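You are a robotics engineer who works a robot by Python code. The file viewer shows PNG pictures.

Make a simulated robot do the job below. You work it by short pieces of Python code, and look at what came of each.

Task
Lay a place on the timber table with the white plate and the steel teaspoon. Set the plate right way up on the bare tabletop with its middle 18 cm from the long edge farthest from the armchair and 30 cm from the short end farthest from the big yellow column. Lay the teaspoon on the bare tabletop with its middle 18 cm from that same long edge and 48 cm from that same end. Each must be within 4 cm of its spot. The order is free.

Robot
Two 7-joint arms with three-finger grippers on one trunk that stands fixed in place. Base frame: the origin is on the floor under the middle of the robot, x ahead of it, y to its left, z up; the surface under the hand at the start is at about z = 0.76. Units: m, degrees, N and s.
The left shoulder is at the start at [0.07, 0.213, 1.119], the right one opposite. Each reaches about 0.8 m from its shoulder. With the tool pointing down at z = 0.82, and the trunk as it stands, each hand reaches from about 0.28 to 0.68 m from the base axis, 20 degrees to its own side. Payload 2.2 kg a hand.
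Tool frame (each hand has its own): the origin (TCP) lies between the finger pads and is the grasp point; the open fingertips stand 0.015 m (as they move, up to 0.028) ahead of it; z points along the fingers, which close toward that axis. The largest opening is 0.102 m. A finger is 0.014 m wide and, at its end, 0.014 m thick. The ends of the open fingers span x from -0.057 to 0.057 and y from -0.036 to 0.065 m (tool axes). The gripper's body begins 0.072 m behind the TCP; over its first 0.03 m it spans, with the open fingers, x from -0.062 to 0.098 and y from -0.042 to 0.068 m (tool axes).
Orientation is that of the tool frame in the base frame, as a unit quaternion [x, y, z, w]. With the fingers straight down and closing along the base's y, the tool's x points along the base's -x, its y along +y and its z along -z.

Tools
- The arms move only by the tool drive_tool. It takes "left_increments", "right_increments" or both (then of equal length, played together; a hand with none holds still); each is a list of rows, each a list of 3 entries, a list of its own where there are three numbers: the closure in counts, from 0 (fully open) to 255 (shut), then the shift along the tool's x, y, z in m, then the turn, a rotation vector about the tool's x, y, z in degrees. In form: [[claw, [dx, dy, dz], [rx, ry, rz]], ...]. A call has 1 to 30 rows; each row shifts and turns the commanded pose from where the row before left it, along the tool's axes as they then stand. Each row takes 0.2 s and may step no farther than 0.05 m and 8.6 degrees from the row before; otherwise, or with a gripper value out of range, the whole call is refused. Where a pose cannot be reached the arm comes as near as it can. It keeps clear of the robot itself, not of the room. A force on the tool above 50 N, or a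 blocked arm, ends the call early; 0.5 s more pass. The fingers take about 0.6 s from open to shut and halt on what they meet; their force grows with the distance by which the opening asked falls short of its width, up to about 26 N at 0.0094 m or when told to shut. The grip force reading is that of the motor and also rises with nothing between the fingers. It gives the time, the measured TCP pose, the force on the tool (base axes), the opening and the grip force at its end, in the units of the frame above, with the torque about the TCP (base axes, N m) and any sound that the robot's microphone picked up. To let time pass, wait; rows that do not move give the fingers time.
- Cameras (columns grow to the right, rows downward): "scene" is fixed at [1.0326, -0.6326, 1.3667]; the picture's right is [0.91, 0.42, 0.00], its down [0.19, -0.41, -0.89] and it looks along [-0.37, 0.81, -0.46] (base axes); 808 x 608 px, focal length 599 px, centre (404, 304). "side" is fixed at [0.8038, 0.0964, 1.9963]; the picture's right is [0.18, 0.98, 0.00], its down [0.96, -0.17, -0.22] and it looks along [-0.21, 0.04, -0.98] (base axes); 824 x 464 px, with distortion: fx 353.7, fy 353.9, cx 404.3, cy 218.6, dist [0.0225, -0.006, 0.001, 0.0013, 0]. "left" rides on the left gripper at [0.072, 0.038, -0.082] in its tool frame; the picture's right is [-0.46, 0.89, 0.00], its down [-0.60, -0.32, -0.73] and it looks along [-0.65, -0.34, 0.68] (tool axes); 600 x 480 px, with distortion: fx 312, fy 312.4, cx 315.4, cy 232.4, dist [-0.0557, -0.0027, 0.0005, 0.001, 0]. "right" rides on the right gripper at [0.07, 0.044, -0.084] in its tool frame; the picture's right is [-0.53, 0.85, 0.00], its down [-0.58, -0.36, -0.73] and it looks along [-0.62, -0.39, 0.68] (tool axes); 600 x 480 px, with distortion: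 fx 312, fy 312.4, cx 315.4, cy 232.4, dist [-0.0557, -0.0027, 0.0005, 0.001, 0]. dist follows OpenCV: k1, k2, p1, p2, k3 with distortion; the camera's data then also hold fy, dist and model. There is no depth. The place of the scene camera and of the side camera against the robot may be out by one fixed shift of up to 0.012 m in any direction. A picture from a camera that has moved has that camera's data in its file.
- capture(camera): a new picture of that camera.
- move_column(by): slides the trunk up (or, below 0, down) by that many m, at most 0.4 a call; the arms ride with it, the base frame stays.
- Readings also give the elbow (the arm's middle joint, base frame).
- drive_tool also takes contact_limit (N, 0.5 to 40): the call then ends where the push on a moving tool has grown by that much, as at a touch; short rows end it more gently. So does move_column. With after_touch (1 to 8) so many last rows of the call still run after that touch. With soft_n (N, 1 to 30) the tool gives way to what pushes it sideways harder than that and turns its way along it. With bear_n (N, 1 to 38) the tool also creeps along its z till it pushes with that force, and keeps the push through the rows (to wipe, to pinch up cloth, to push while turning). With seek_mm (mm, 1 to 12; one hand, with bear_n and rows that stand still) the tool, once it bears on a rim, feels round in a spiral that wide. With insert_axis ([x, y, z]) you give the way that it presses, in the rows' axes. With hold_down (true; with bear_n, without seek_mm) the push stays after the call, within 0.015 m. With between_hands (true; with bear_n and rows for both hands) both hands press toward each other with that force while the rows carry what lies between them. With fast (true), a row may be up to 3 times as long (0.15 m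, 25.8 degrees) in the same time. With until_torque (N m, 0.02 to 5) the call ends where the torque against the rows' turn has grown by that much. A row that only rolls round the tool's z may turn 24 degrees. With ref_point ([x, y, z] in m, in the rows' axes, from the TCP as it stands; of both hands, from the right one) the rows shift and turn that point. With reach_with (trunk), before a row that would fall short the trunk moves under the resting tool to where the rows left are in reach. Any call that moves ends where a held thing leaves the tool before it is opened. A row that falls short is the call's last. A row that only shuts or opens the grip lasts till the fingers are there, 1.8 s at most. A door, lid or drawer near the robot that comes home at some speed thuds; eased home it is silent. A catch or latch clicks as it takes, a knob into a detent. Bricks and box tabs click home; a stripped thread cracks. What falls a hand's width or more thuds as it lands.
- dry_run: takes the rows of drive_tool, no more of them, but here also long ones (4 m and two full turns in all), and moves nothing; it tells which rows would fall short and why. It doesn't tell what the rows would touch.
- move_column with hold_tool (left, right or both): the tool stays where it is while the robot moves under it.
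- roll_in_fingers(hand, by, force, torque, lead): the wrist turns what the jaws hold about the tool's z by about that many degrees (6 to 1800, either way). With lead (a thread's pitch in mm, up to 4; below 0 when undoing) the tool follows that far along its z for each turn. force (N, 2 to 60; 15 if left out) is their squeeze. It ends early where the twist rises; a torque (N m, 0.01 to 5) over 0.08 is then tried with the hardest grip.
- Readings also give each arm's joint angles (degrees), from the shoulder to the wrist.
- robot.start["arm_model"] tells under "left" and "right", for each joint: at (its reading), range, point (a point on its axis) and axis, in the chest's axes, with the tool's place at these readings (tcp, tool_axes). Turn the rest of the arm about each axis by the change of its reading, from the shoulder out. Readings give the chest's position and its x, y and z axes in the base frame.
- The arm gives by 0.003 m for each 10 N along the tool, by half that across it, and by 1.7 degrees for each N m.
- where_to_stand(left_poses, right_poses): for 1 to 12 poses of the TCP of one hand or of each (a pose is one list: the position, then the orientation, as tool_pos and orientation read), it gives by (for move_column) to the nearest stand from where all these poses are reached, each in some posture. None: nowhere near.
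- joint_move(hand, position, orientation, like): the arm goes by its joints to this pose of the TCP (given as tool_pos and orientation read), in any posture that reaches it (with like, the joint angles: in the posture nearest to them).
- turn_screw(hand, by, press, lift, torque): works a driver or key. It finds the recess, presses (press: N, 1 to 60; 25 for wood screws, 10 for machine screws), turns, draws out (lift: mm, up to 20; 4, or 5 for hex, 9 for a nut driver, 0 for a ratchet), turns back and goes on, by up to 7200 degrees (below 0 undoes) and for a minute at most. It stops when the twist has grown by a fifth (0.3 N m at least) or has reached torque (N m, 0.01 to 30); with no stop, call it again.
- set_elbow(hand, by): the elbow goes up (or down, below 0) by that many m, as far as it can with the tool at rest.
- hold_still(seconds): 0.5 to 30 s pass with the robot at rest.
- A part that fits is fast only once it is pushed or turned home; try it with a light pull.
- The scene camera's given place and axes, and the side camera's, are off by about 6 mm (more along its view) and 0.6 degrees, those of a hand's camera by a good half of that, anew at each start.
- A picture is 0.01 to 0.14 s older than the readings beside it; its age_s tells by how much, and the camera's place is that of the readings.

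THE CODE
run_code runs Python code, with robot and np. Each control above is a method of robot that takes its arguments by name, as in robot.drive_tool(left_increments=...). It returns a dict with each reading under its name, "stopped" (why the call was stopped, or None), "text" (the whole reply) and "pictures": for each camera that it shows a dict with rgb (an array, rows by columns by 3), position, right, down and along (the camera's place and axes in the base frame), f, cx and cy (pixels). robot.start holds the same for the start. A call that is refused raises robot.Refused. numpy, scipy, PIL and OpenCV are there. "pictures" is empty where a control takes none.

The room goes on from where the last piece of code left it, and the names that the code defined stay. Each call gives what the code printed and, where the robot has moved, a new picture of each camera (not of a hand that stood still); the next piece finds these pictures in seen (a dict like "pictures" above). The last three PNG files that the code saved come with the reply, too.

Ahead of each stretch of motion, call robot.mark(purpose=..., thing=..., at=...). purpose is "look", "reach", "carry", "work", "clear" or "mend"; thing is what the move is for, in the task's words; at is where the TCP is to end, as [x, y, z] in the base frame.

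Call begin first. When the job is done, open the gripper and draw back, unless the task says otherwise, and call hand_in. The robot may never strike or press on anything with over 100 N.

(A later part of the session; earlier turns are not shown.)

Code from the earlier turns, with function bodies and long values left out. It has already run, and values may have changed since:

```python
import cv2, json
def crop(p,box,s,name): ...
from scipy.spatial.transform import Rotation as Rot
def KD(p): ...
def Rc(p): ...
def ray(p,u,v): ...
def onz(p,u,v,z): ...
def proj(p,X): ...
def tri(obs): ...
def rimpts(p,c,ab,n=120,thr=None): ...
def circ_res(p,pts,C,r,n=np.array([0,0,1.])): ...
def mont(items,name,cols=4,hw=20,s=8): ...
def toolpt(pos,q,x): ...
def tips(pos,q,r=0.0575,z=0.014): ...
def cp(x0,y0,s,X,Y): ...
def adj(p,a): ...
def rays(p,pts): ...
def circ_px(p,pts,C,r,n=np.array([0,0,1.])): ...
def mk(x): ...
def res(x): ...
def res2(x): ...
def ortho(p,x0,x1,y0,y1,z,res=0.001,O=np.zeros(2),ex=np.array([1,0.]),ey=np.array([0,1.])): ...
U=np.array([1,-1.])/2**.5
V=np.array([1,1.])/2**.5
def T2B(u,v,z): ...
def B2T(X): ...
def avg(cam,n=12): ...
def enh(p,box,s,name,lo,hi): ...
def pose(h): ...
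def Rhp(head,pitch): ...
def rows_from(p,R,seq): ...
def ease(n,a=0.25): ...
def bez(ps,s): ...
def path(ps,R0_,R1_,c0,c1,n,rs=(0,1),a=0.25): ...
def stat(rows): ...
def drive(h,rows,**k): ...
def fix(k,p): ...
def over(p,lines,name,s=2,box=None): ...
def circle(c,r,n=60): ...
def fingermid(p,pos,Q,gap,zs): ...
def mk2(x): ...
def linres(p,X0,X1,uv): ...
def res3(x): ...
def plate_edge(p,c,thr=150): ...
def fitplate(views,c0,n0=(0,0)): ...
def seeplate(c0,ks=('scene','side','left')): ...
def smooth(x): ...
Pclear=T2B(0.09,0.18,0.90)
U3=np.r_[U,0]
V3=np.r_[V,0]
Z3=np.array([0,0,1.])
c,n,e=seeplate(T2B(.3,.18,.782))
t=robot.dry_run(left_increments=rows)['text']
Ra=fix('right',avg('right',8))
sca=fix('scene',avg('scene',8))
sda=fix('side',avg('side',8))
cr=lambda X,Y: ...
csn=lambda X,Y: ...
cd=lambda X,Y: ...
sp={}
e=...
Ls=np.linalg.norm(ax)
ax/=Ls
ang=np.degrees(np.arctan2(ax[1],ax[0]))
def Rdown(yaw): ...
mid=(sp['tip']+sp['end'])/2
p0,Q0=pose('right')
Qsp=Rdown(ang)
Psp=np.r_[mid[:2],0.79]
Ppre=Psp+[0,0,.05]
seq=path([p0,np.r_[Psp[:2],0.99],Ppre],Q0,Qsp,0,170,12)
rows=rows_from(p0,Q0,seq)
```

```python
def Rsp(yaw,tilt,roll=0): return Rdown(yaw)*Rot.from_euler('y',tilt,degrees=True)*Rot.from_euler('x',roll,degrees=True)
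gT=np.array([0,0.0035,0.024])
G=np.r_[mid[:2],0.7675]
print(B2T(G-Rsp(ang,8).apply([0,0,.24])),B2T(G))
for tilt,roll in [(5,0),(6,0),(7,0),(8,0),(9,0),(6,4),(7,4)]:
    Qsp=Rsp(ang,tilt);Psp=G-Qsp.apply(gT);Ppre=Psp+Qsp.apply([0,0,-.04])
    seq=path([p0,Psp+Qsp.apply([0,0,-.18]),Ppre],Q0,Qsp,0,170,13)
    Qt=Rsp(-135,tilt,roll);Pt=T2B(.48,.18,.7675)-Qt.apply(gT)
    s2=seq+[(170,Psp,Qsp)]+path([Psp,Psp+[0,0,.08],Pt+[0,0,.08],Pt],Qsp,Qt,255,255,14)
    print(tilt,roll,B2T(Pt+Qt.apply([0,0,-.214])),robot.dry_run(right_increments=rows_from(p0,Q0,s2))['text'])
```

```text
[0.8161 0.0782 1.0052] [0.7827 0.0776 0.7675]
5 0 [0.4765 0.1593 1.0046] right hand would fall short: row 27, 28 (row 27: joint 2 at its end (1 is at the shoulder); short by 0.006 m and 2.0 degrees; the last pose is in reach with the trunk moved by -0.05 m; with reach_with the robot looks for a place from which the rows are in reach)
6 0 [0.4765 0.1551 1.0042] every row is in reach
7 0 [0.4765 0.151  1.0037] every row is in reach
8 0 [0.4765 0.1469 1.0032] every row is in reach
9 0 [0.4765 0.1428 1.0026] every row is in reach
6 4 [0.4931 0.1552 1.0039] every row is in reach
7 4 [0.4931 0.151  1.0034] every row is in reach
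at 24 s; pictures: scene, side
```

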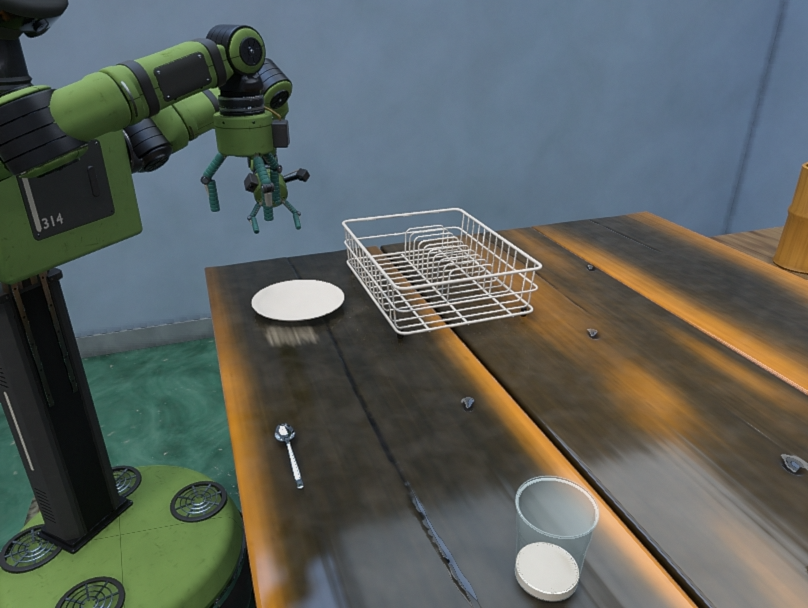

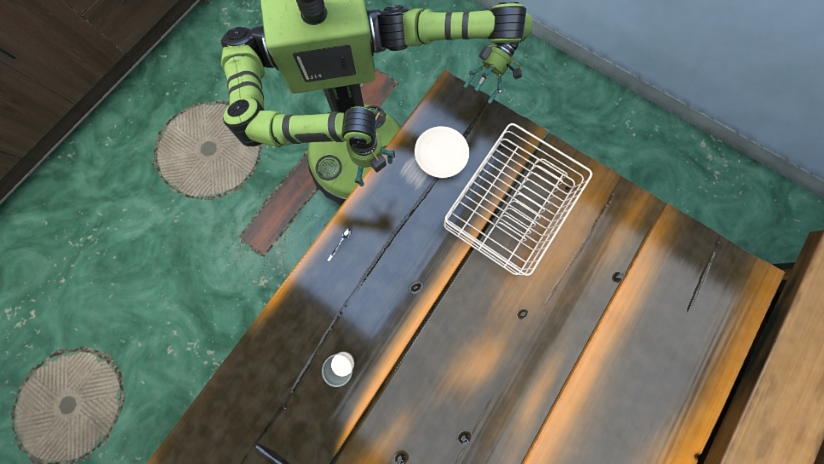

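```python
TILT=7.5
Qsp=Rsp(ang,TILT);Psp=G-Qsp.apply(gT);Ppre=Psp+Qsp.apply([0,0,-.028])
seq=path([p0,Psp+Qsp.apply([0,0,-.17]),Ppre],Q0,Qsp,0,178,14,rs=(0,.92))
rows=rows_from(p0,Q0,seq);stat(rows)
robot.mark(purpose="reach",thing="steel teaspoon",at=[float(a) for a in Psp])
t=robot.dry_run(right_increments=rows)['text'];print(t)
if 'every row' in t: r=drive('right',rows)
print(Ppre,(Qsp.inv()*pose('right')[1]).as_rotvec(degrees=True))
Rb=fix('right',avg('right',8));scb=fix('scene',avg('scene',8))
crop(Rb,(180,40,460,320),4,'a.png');crop(scb,(240,370,350,500),8,'b.png')
```

```text
14 rows, max step 0.0434 4.62
every row is in reach
t: 27.8
left_tool_pos: [0.1736, 0.4782, 0.9003]
left_orientation: [0.781, 0.323, 0.198, 0.496]
left_ft_force: [-0.3, -0.5, 0.0]
left_torque: [0.03, 0.0, 0.0]
left_finger_gap: 0.0998
left_gripper_force: 0.1
left_joint angles: [130.4, 58.6, 104.2, 98.2, 59.8, 104.2, -95.9]
left_elbow: [0.1767, 0.4827, 1.1991]
right_tool_pos: [0.5954, -0.0899, 0.817]
right_orientation: [0.371, 0.926, 0.025, -0.063]
right_ft_force: [0.2, -0.2, -0.8]
right_torque: [0.01, -0.01, 0.01]
right_finger_gap: 0.0298
right_gripper_force: 0.1
right_joint angles: [82.2, 9.1, -94.0, 41.1, -83.5, 82.7, -105.0]
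right_elbow: [0.3718, -0.2336, 1.0789]
right joints allow a turn about the tool's z of: [280.0, -60.0]
trunk travel left (down, up): [-0.655, 0.285]
chest position: [0.0001, 0.0002, 1.1178]
chest axes: [[1.0, 0.0, 0.0], [0.0, 1.0, 0.0], [0.0, 0.0, 1.0]]
[ 0.5945 -0.091   0.8191] [ 0.0648  0.2739 -0.2906]
at 28 s; pictures: scene, right, side, a.png, b.png
```

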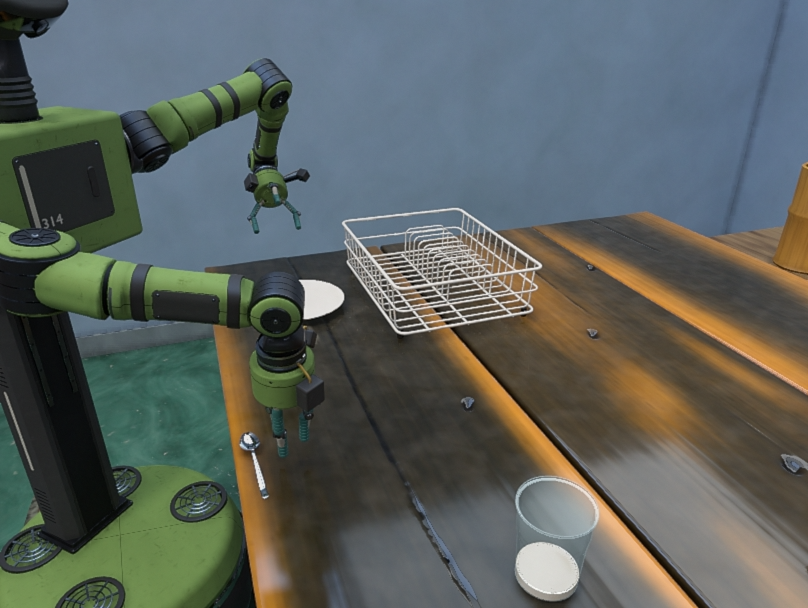

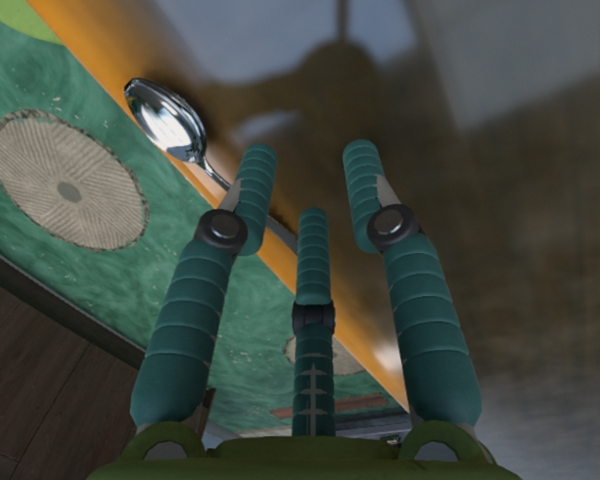

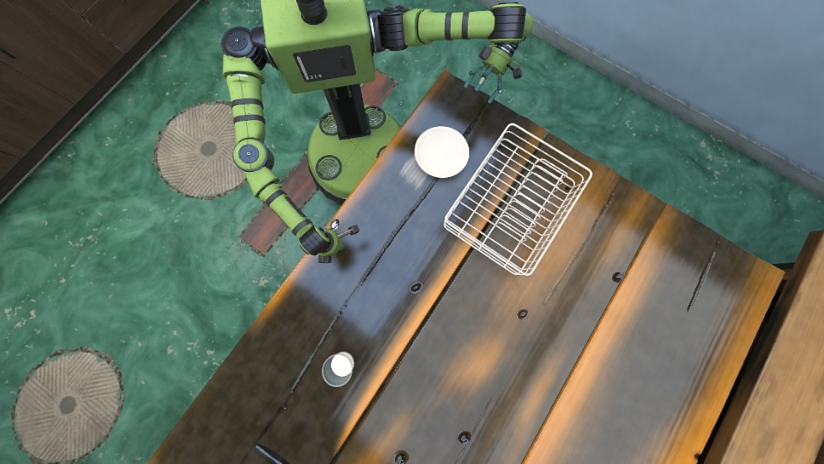

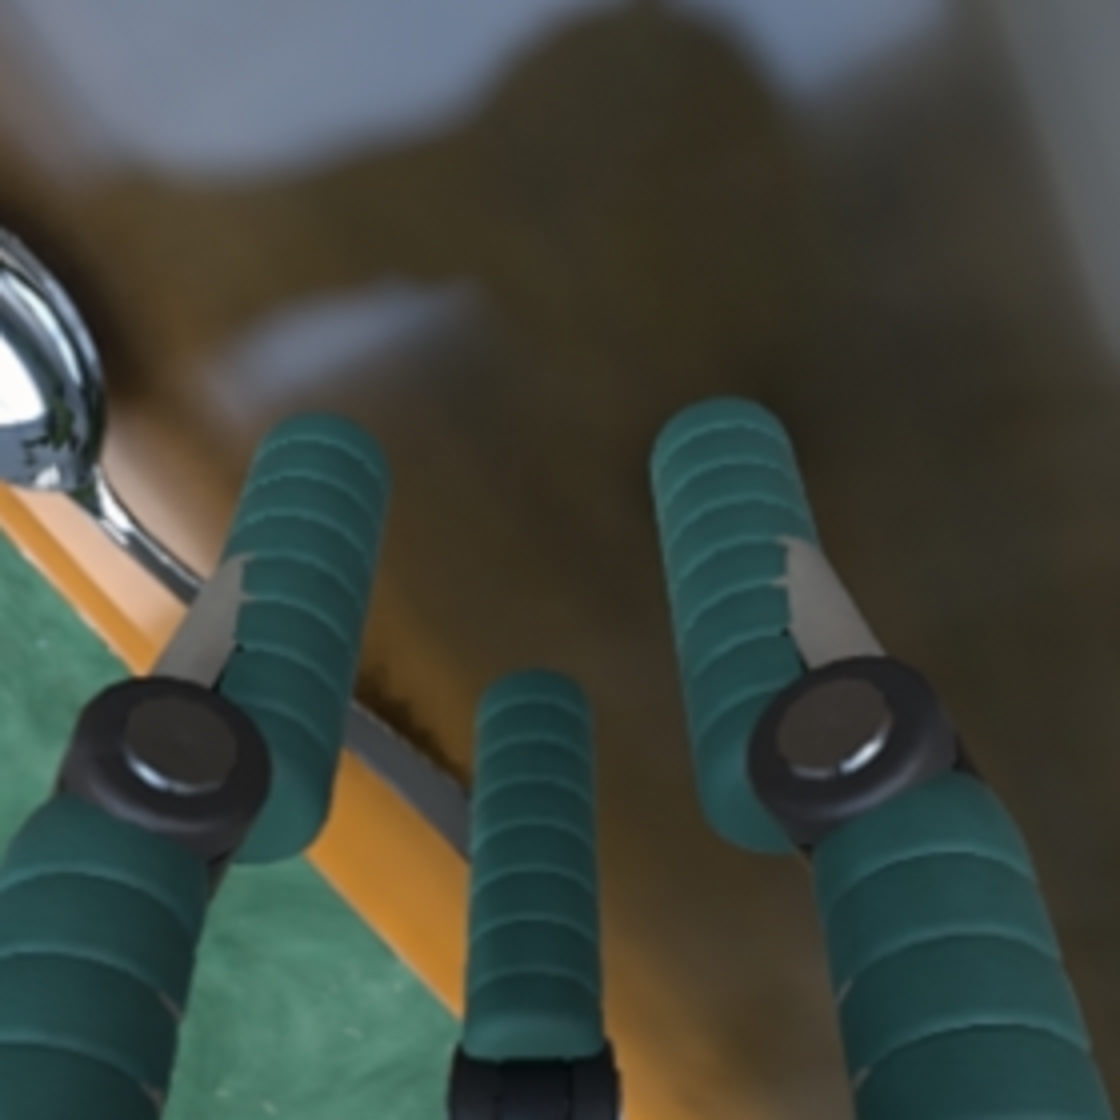

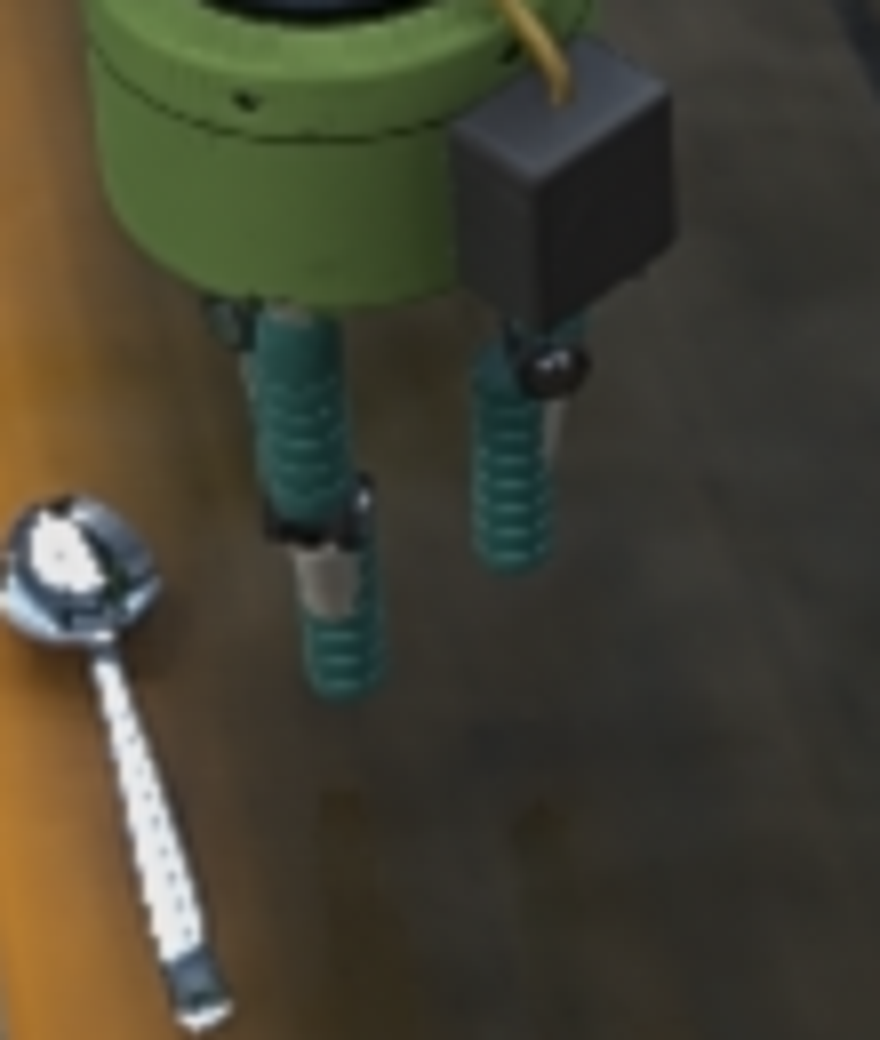

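```python
Rc2=fix('right',avg('right',8));scc=fix('scene',avg('scene',8));sdc=fix('side',avg('side',8))
print('shift between looks',cv2.phaseCorrelate(Rb['f32'][60:200,110:230,1].copy(),Rc2['f32'][60:200,110:230,1].copy()),cv2.phaseCorrelate(scb['f32'][425:505,232:272,1].copy(),scc['f32'][425:505,232:272,1].copy()))
for nm,b in [('glass',(500,465,610,608)),('rack',(350,205,550,340))]:
    print(nm,cv2.phaseCorrelate(sca['f32'][b[1]:b[3],b[0]:b[2],1].copy(),scc['f32'][b[1]:b[3],b[0]:b[2],1].copy()))
c,n,e=seeplate(T2B(.3,.18,.781),('side','left'));print('plate',B2T(c),n)
crop(Rc2,(110,60,330,280),5,'a.png');crop(scc,(225,422,290,507),12,'b.png');crop(sdc,(305,205,365,270),14,'c.png')
```

```text
shift between looks ((0.01726531663064179, 0.042175621751823655), 1.0093982018806316) ((0.004921274406889609, 0.003680317571038927), 0.9980497708916665)
glass ((-0.012425086530718943, -0.004414228170546153), 1.000616673745767)
rack ((-0.04600996158271187, 0.5166305351960716), 0.9704013260735406)
plate [0.2984 0.1811 0.7805] [-0.0026 -0.0045  1.    ]
at 28 s; pictures: a.png, b.png, c.png
```

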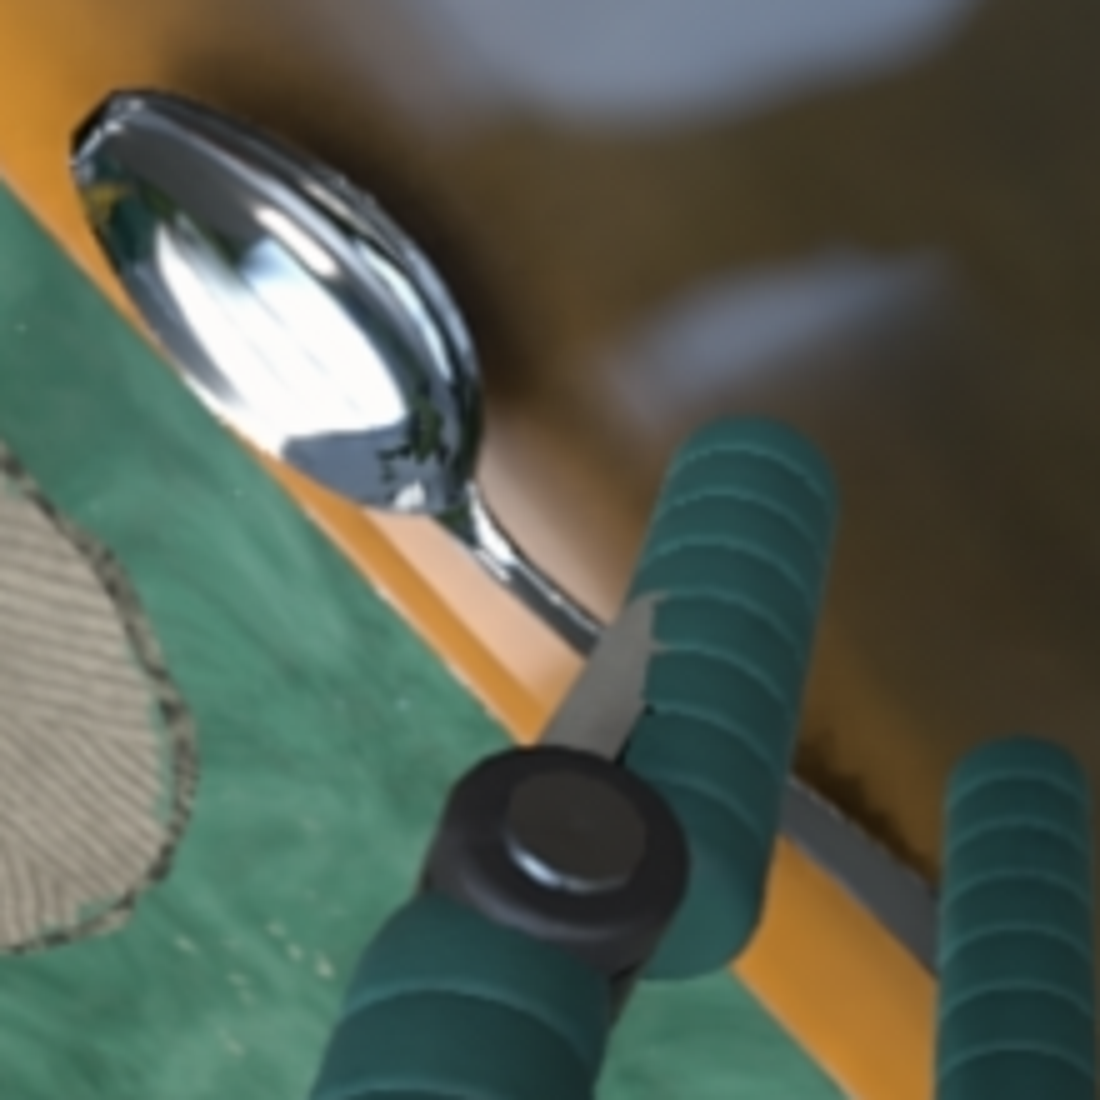

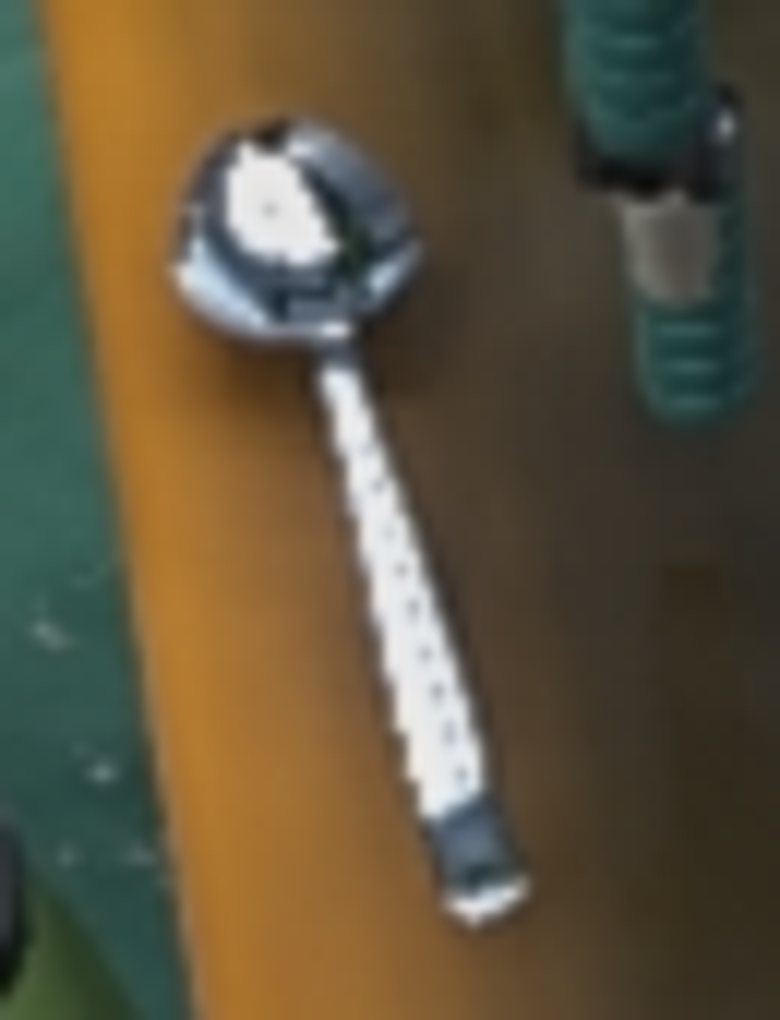

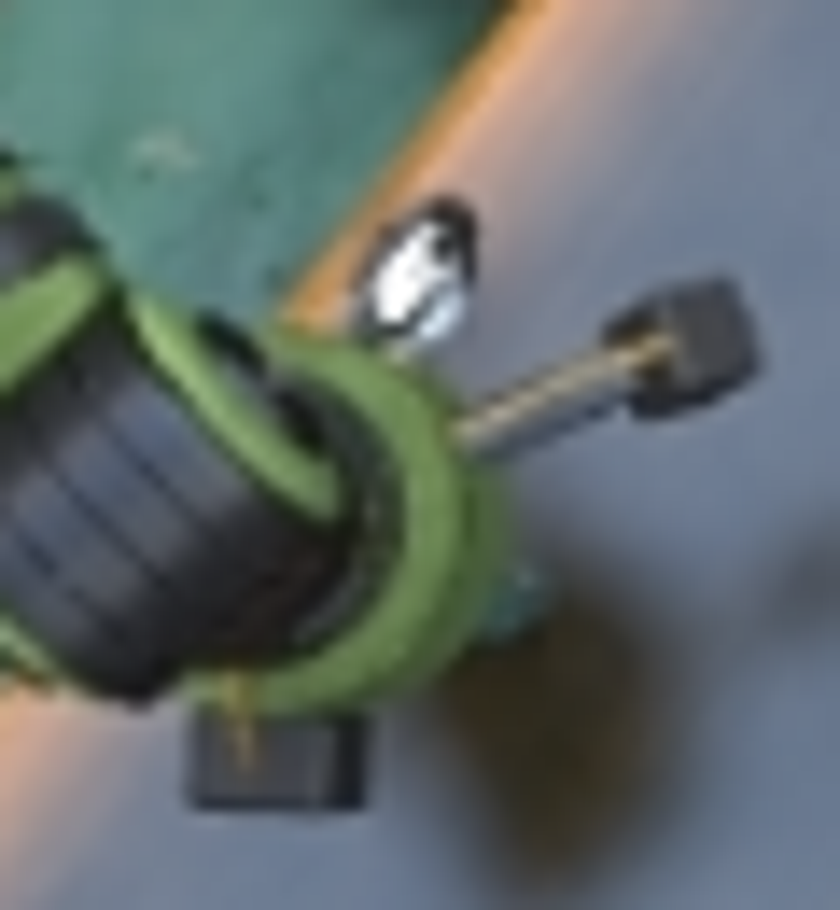

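```python
cr=lambda X,Y:(Rc2,*cp(110,60,5,X,Y)); csn=lambda X,Y:(scc,*cp(225,422,12,X,Y)); cd=lambda X,Y:(sdc,*cp(305,205,14,X,Y))
sp2={}
for k,o in {'tip':[cr(90,115),csn(272,118),cd(458,200)],'neck':[cr(505,572),csn(340,368)],'root':[cr(452,502),csn(330,330)]}.items():
    X,e=tri(o);sp2[k]=X;print(k,X,B2T(X),e)
sp2['end']=onz(*csn(487,915),0.762);print('end',B2T(sp2['end']))
o,d1=ray(*csn(343,380));_,d2=ray(*csn(453,805));nn=np.cross(d1,d2);nn/=np.linalg.norm(nn)
H=[]
for q in [(505,572),(550,608),(590,640),(787,805),(860,866),(935,935)]:
    a,d=ray(*cr(*q));X=a+d*((o-a)@nn)/(d@nn);H.append(X);print('handle',B2T(X))
pr,Qr=pose('right')
tp=tips(pr,Qr.as_quat(),0.0149+.007,0.0275)
print({k:((proj(scc,v)[0]+.5-[240,370])*8,(proj(Rc2,v)[0]+.5-[180,40])*4) for k,v in tp.items()})
print([(a[0],round(a[3],1),round(a[4],4)) for a in fingermid(Rc2,pr,Qr,0.0298,[0.012,0.02])])
for z in [0.758,0.761]:
    print(z,'edge',[B2T(onz(*cr(*q),z)) for q in [(0,178),(400,615),(510,740),(845,1095)]],[B2T(onz(*csn(*q),z)) for q in [(45,20),(118,500),(195,1000)]])
```

```text
tip [ 0.5066 -0.0766  0.7723] [0.7172 0.0222 0.7723] [0.0008, 0.0021, 0.0014]
neck [ 0.5461 -0.1122  0.7735] [0.7703 0.025  0.7735] [0.0012, 0.0012]
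root [ 0.5401 -0.1063  0.7726] [0.7619 0.0249 0.7726] [0.0011, 0.0011]
end [0.8561 0.0303 0.762 ]
handle [0.7692 0.0256 0.7763]
handle [0.7751 0.0259 0.775 ]
handle [0.7805 0.0262 0.7737]
handle [0.8115 0.0278 0.7675]
handle [0.8249 0.0284 0.7648]
handle [0.8405 0.0291 0.7626]
{'T': (array([505.192 , 551.2252]), array([707.4219, 426.633 ])), 'A': (array([304.6184, 519.2824]), array([334.4043, 440.5232])), 'B': (array([346.7383, 669.8496]), array([533.8982, 672.7845]))}
[('T', np.float64(2.2), np.float64(0.0132)), ('T', np.float64(1.8), np.float64(0.0134)), ('A', np.float64(-2.1), np.float64(0.0129)), ('A', np.float64(-1.4), np.float64(0.013)), ('B', np.float64(0.2), np.float64(0.0123)), ('B', np.float64(0.3), np.float64(0.0124))]
0.758 edge [array([ 0.7143, -0.0021,  0.758 ]), array([ 0.7722, -0.0023,  0.758 ]), array([ 0.7922, -0.0031,  0.758 ]), array([ 0.8648, -0.0031,  0.758 ])] [array([ 0.6694, -0.0013,  0.758 ]), array([ 0.7679, -0.0017,  0.758 ]), array([ 0.8539, -0.002 ,  0.758 ])]
0.761 edge [array([0.7147, 0.0003, 0.761 ]), array([0.7715, 0.0001, 0.761 ]), array([ 0.791 , -0.0007,  0.761 ]), array([ 0.8622, -0.0007,  0.761 ])] [array([ 0.6734, -0.0013,  0.761 ]), array([ 0.7715, -0.0017,  0.761 ]), array([ 0.8571, -0.002 ,  0.761 ])]
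at 28 s; pictures: none, as the robot has not moved
```

```python
ang2=-45+np.degrees(np.arctan2(0.0303-0.0225,0.8561-0.7172))
G=T2B(0.7855,0.0262,0.7712);gT=np.array([0,0.0040,0.022])
Qsp=Rsp(ang2,TILT);Psp=G-Qsp.apply(gT);Ppre=Psp+Qsp.apply([0,0,-.019])
print(Psp,Ppre,'lowest',(Psp+Qsp.apply([-.026,-.011,.028]))[2])
robot.mark(purpose="mend",thing="steel teaspoon",at=[float(a) for a in Psp])
p0,Q0=pose('right')
rows=rows_from(p0,Q0,path([p0,Psp+Qsp.apply([0,0,-.027]),Ppre],Q0,Qsp,178,178,5,a=.4));stat(rows)
r=drive('right',rows)
Rd=fix('right',avg('right',6));scd=fix('scene',avg('scene',6))
ls=[np.array(H),np.array(list(sp2.values())),G]
over(Rd,ls,'a.png',4,(160,20,440,300));over(scd,ls,'b.png',10,(215,420,295,510))
pr,Qr=pose('right');print(Qr.inv().apply(np.array(H)-pr),Qr.inv().apply(G-pr))
```

```text
[ 0.5572 -0.127   0.793 ] [ 0.559  -0.1286  0.8118] lowest 0.7618576498340357
5 rows, max step 0.021 0.63
t: 29.4
left_tool_pos: [0.1735, 0.4781, 0.9003]
left_orientation: [0.781, 0.323, 0.198, 0.496]
left_ft_force: [-0.1, 0.1, 0.2]
left_torque: [0.0, 0.02, -0.02]
left_finger_gap: 0.0998
left_gripper_force: 0.1
left_joint angles: [130.4, 58.6, 104.2, 98.2, 59.8, 104.2, -95.9]
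left_elbow: [0.1767, 0.4827, 1.1991]
right_tool_pos: [0.5578, -0.13, 0.8138]
right_orientation: [0.358, 0.932, 0.024, -0.059]
right_ft_force: [-0.2, -0.5, -0.7]
right_torque: [0.0, 0.0, -0.03]
right_finger_gap: 0.0298
right_gripper_force: 0.1
right_joint angles: [82.3, 23.7, -95.1, 64.6, -85.5, 80.4, -97.7]
right_elbow: [0.3546, -0.3084, 1.0785]
right joints allow a turn about the tool's z of: [270.0, -70.0]
trunk travel left (down, up): [-0.655, 0.285]
chest position: [0.0, 0.0002, 1.1178]
chest axes: [[1.0, 0.0, 0.0001], [0.0, 1.0, 0.0], [-0.0001, 0.0, 1.0]]
[[ 0.0167  0.006   0.0399]
 [ 0.0108  0.006   0.0405]
 [ 0.0052  0.006   0.0411]
 [-0.0263  0.0059  0.0433]
 [-0.0401  0.0059  0.0443]
 [-0.0558  0.0058  0.0445]] [-0.0001  0.0057  0.043 ]
at 29 s; pictures: scene, right, side, a.png, b.png
```

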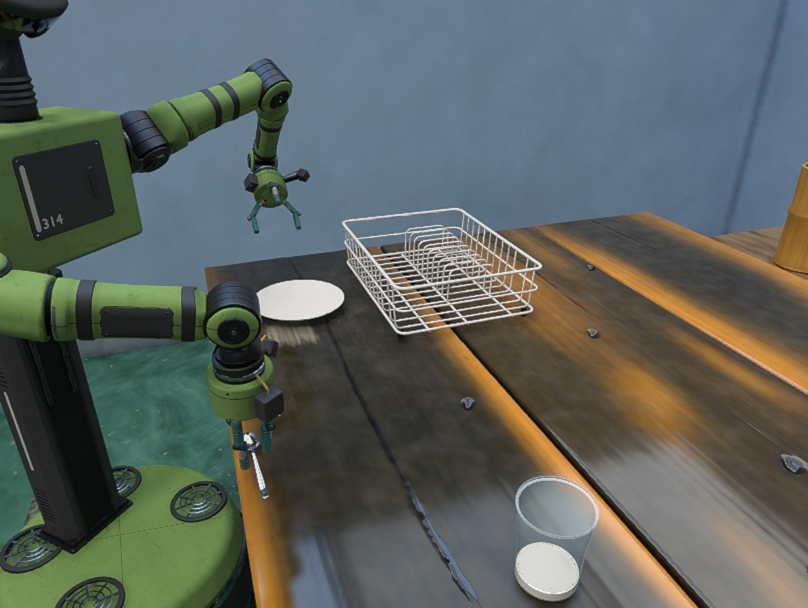

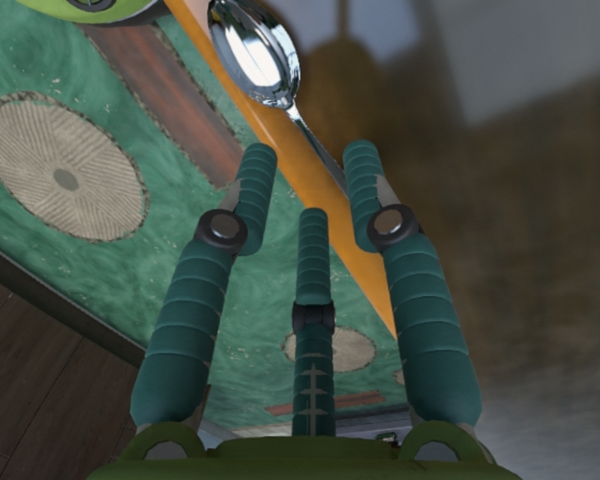

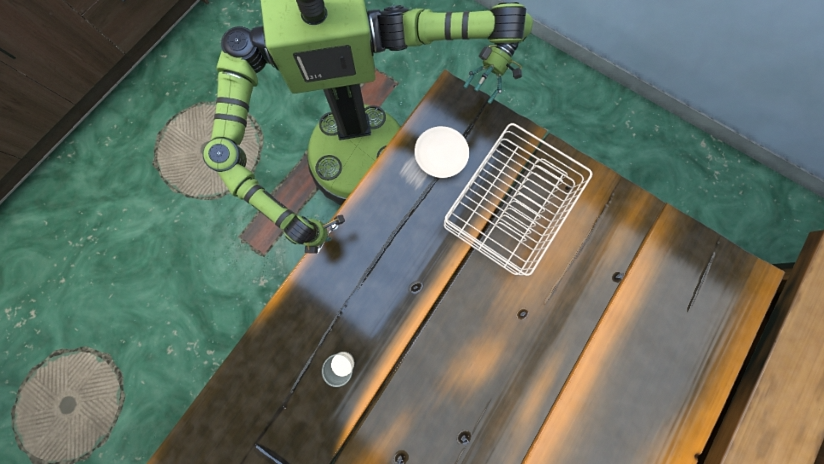

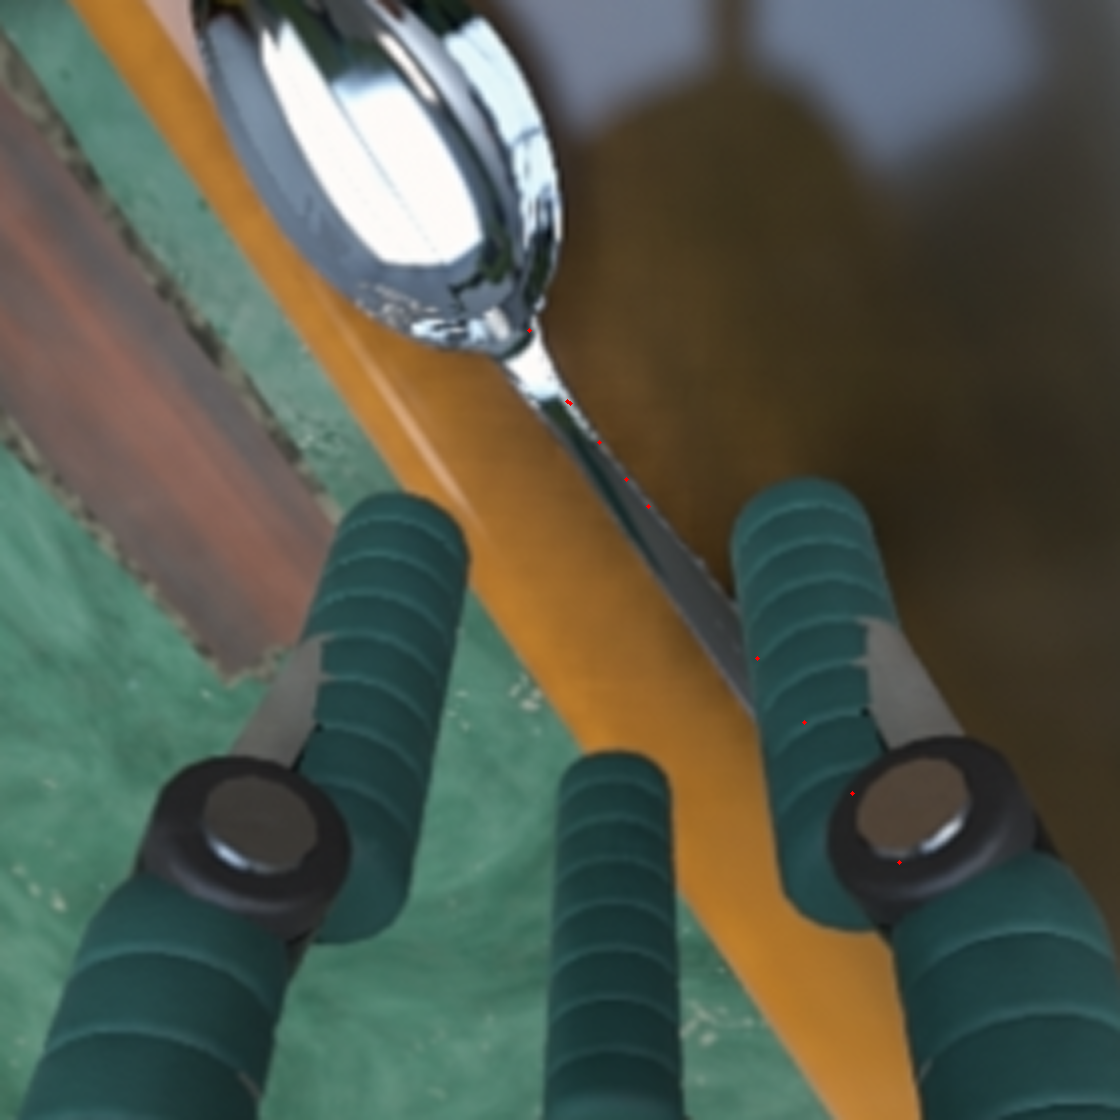

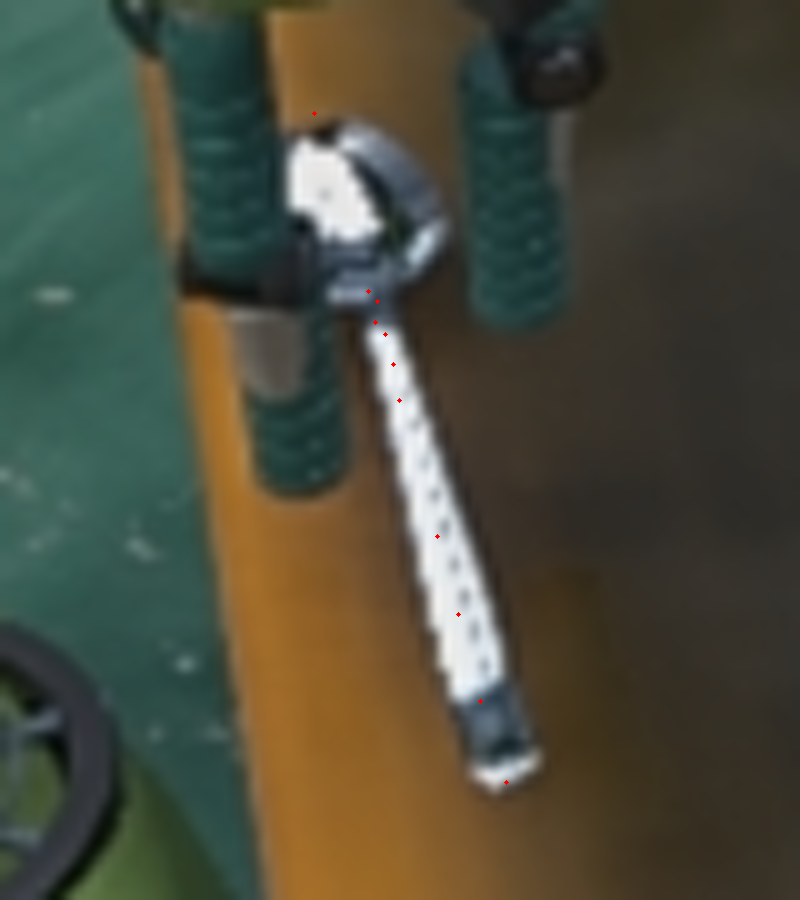

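```python
X,e=tri([cr(505,572),(Rd,*cp(160,20,4,552,402))]);print('neck',B2T(X),e,Qr.inv().apply(X-pr))
X,e=tri([csn(340,368),(Rd,*cp(160,20,4,552,402))]);print('neck',B2T(X),e,Qr.inv().apply(X-pr))
Pgo=Psp-0.0008*V3+[0,0,-0.0007]
robot.mark(purpose="reach",thing="steel teaspoon",at=[float(a) for a in Pgo])
rows=rows_from(pr,Qr,path([pr,Pgo],Qr,Qr,178,178,5,a=.4));stat(rows)
r=drive('right',rows,contact_limit=3.5)
pr,Qr=pose('right');print('lowest',(pr+Qr.apply([-.026,-.011,.028]))[2],Qr.inv().apply(G-pr))
Rd=fix('right',avg('right',6));scd=fix('scene',avg('scene',6))
over(Rd,ls,'a.png',4,(160,20,440,300));over(scd,ls,'b.png',10,(215,420,295,510))
```

```text
neck [0.7699 0.023  0.7724] [0.0003, 0.0003] [0.0157 0.0033 0.0437]
neck [0.7697 0.0246 0.7726] [0.0015, 0.0015] [0.0158 0.0049 0.0436]
5 rows, max step 0.0072 0.0
t: 31.0
left_tool_pos: [0.1735, 0.4782, 0.9003]
left_orientation: [0.781, 0.323, 0.198, 0.496]
left_ft_force: [0.1, -0.5, -0.7]
left_torque: [0.02, 0.01, 0.02]
left_finger_gap: 0.0998
left_gripper_force: 0.0
left_joint angles: [130.4, 58.6, 104.2, 98.2, 59.8, 104.2, -95.9]
left_elbow: [0.1767, 0.4827, 1.1991]
right_tool_pos: [0.5566, -0.1263, 0.7923]
right_orientation: [0.358, 0.932, 0.024, -0.059]
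right_ft_force: [0.0, 0.1, -0.3]
right_torque: [0.03, -0.02, 0.0]
right_finger_gap: 0.0298
right_gripper_force: 0.1
right_joint angles: [80.2, 22.8, -95.7, 63.4, -86.5, 78.4, -98.0]
right_elbow: [0.3554, -0.303, 1.0657]
right joints allow a turn about the tool's z of: [270.0, -70.0]
trunk travel left (down, up): [-0.655, 0.285]
chest position: [0.0001, 0.0002, 1.1178]
chest axes: [[1.0, 0.0, 0.0], [0.0, 1.0, 0.0], [0.0, 0.0, 1.0]]
lowest 0.7611962426749397 [-0.0007  0.0038  0.0212]
at 31 s; pictures: scene, right, side, a.png, b.png
```

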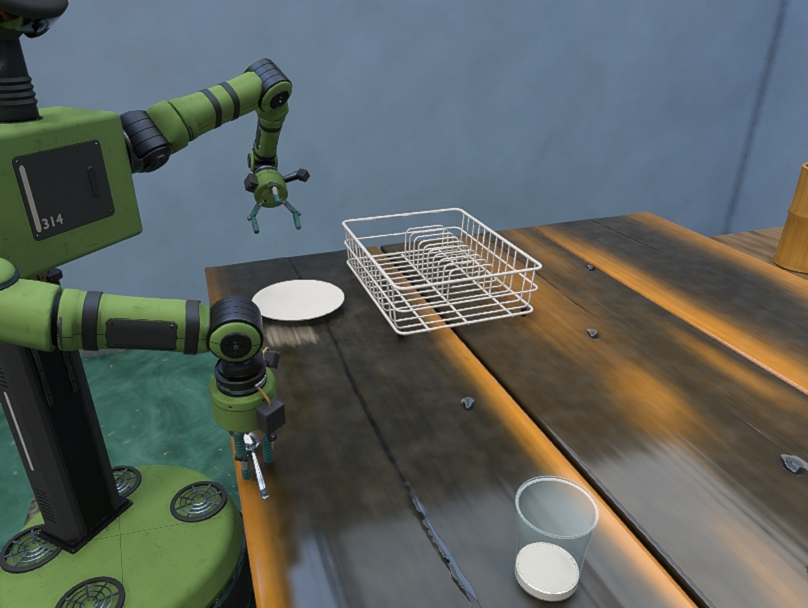

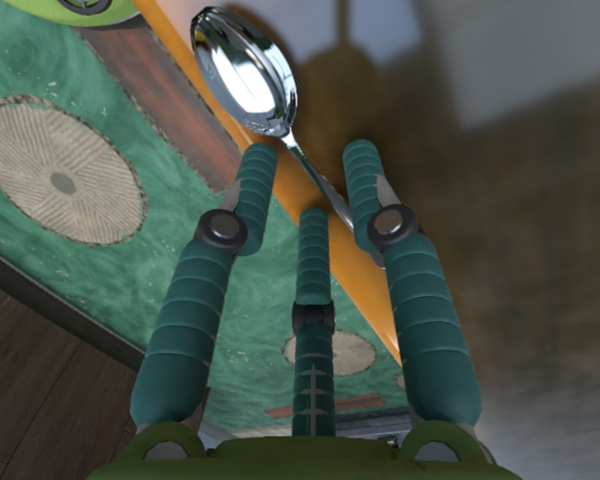

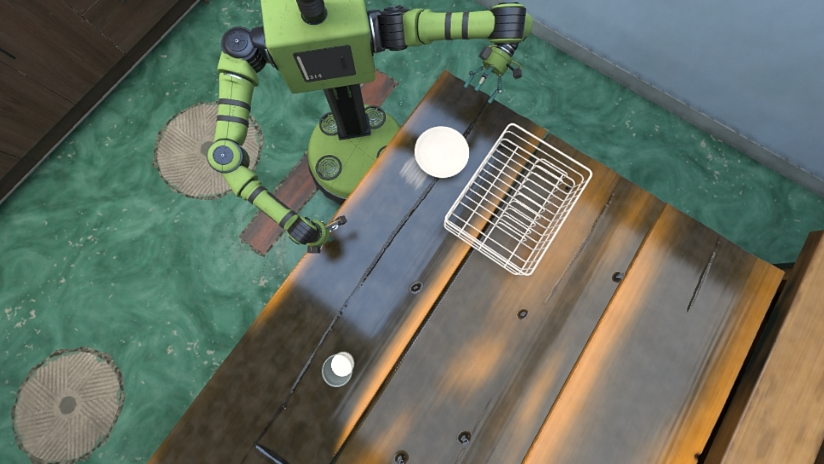

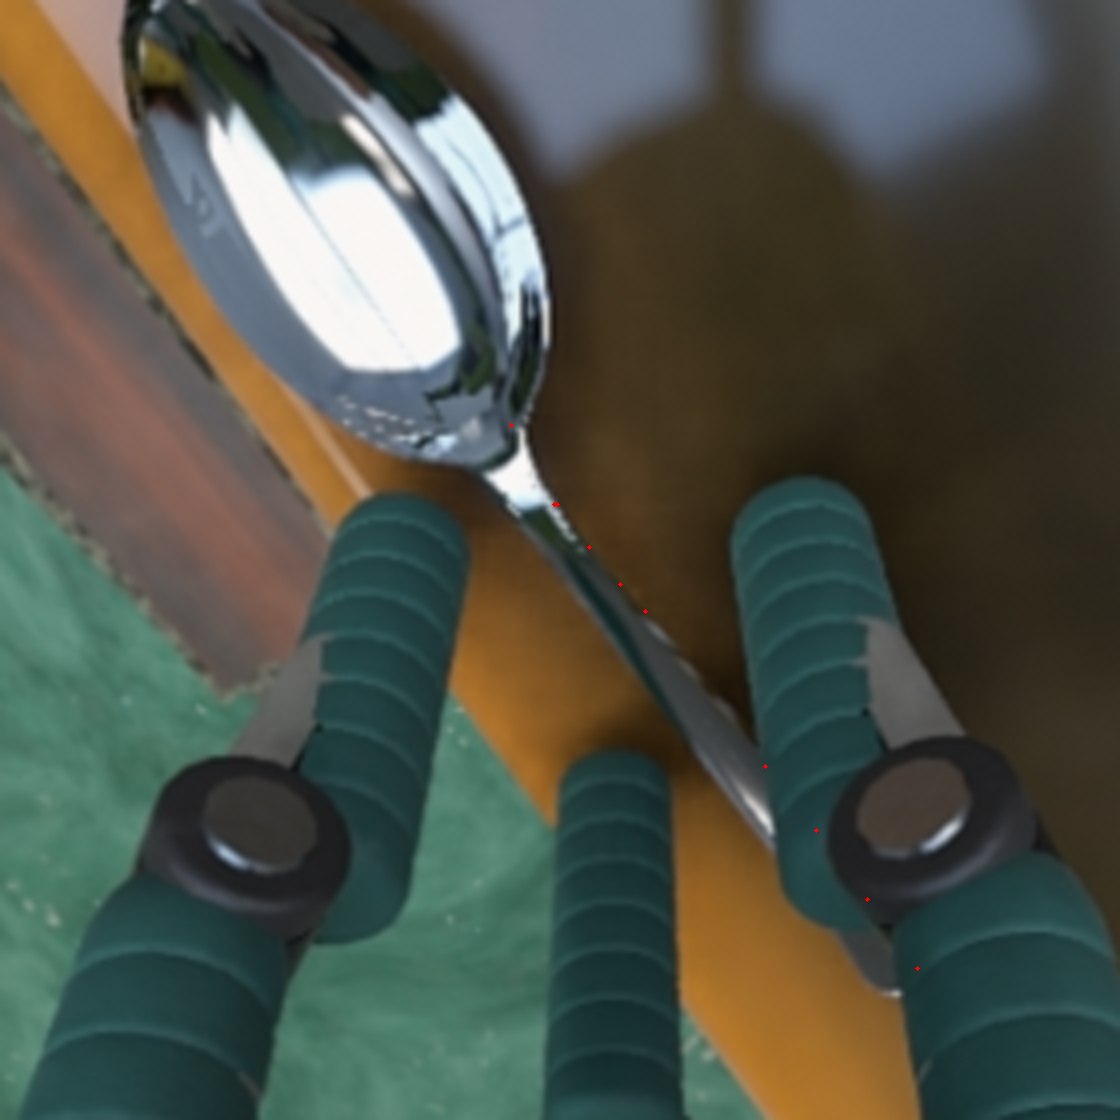

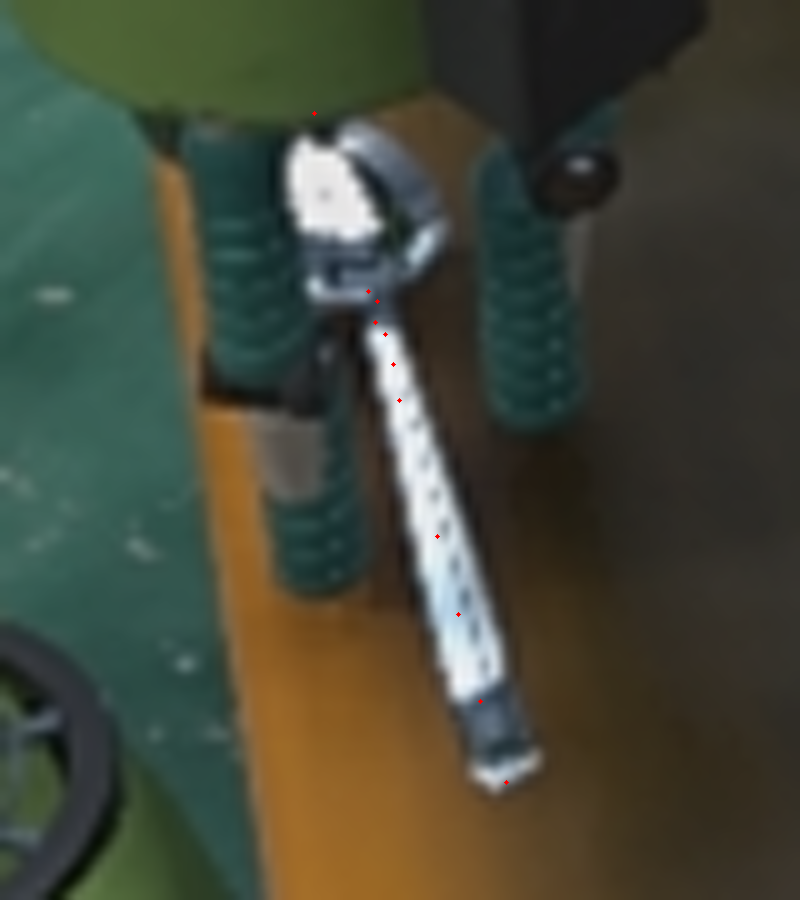

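```python
r=drive('right',[[200,[0,-0.0008,0.0004],[0,0,0]],[222,[0,0,0],[0,0,0]],[255,[0,0,0],[0,0,0]]])
pg,Qg=pose('right')
Re=fix('right',avg('right',6));sce=fix('scene',avg('scene',6))
over(Re,ls,'a.png',4,(160,0,440,280));over(sce,ls,'b.png',10,(215,420,295,510))
```

```text
t: 32.4
left_tool_pos: [0.1735, 0.4782, 0.9003]
left_orientation: [0.781, 0.323, 0.198, 0.496]
left_ft_force: [0.6, 0.3, 1.3]
left_mean force: [0.01, -0.33, -0.06]
left_torque: [-0.01, -0.01, 0.03]
left_finger_gap: 0.0998
left_gripper_force: 0.0
left_joint angles: [130.4, 58.6, 104.2, 98.2, 59.8, 104.2, -95.9]
left_elbow: [0.1767, 0.4827, 1.1991]
right_tool_pos: [0.5561, -0.1277, 0.7915]
right_orientation: [0.358, 0.932, 0.024, -0.059]
right_ft_force: [-0.4, 0.2, 0.4]
right_mean force: [0.29, 0.44, -0.25]
right_torque: [-0.04, -0.01, -0.02]
right_finger_gap: 0.0087
right_gripper_force: 26.4
right_joint angles: [80.2, 23.1, -95.7, 64.0, -86.5, 78.3, -97.8]
right_elbow: [0.3548, -0.304, 1.0686]
right joints allow a turn about the tool's z of: [270.0, -70.0]
trunk travel left (down, up): [-0.655, 0.285]
chest position: [0.0001, 0.0002, 1.1178]
chest axes: [[1.0, 0.0, 0.0], [0.0, 1.0, 0.0], [0.0, 0.0, 1.0]]
at 32 s; pictures: scene, right, side, a.png, b.png
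```

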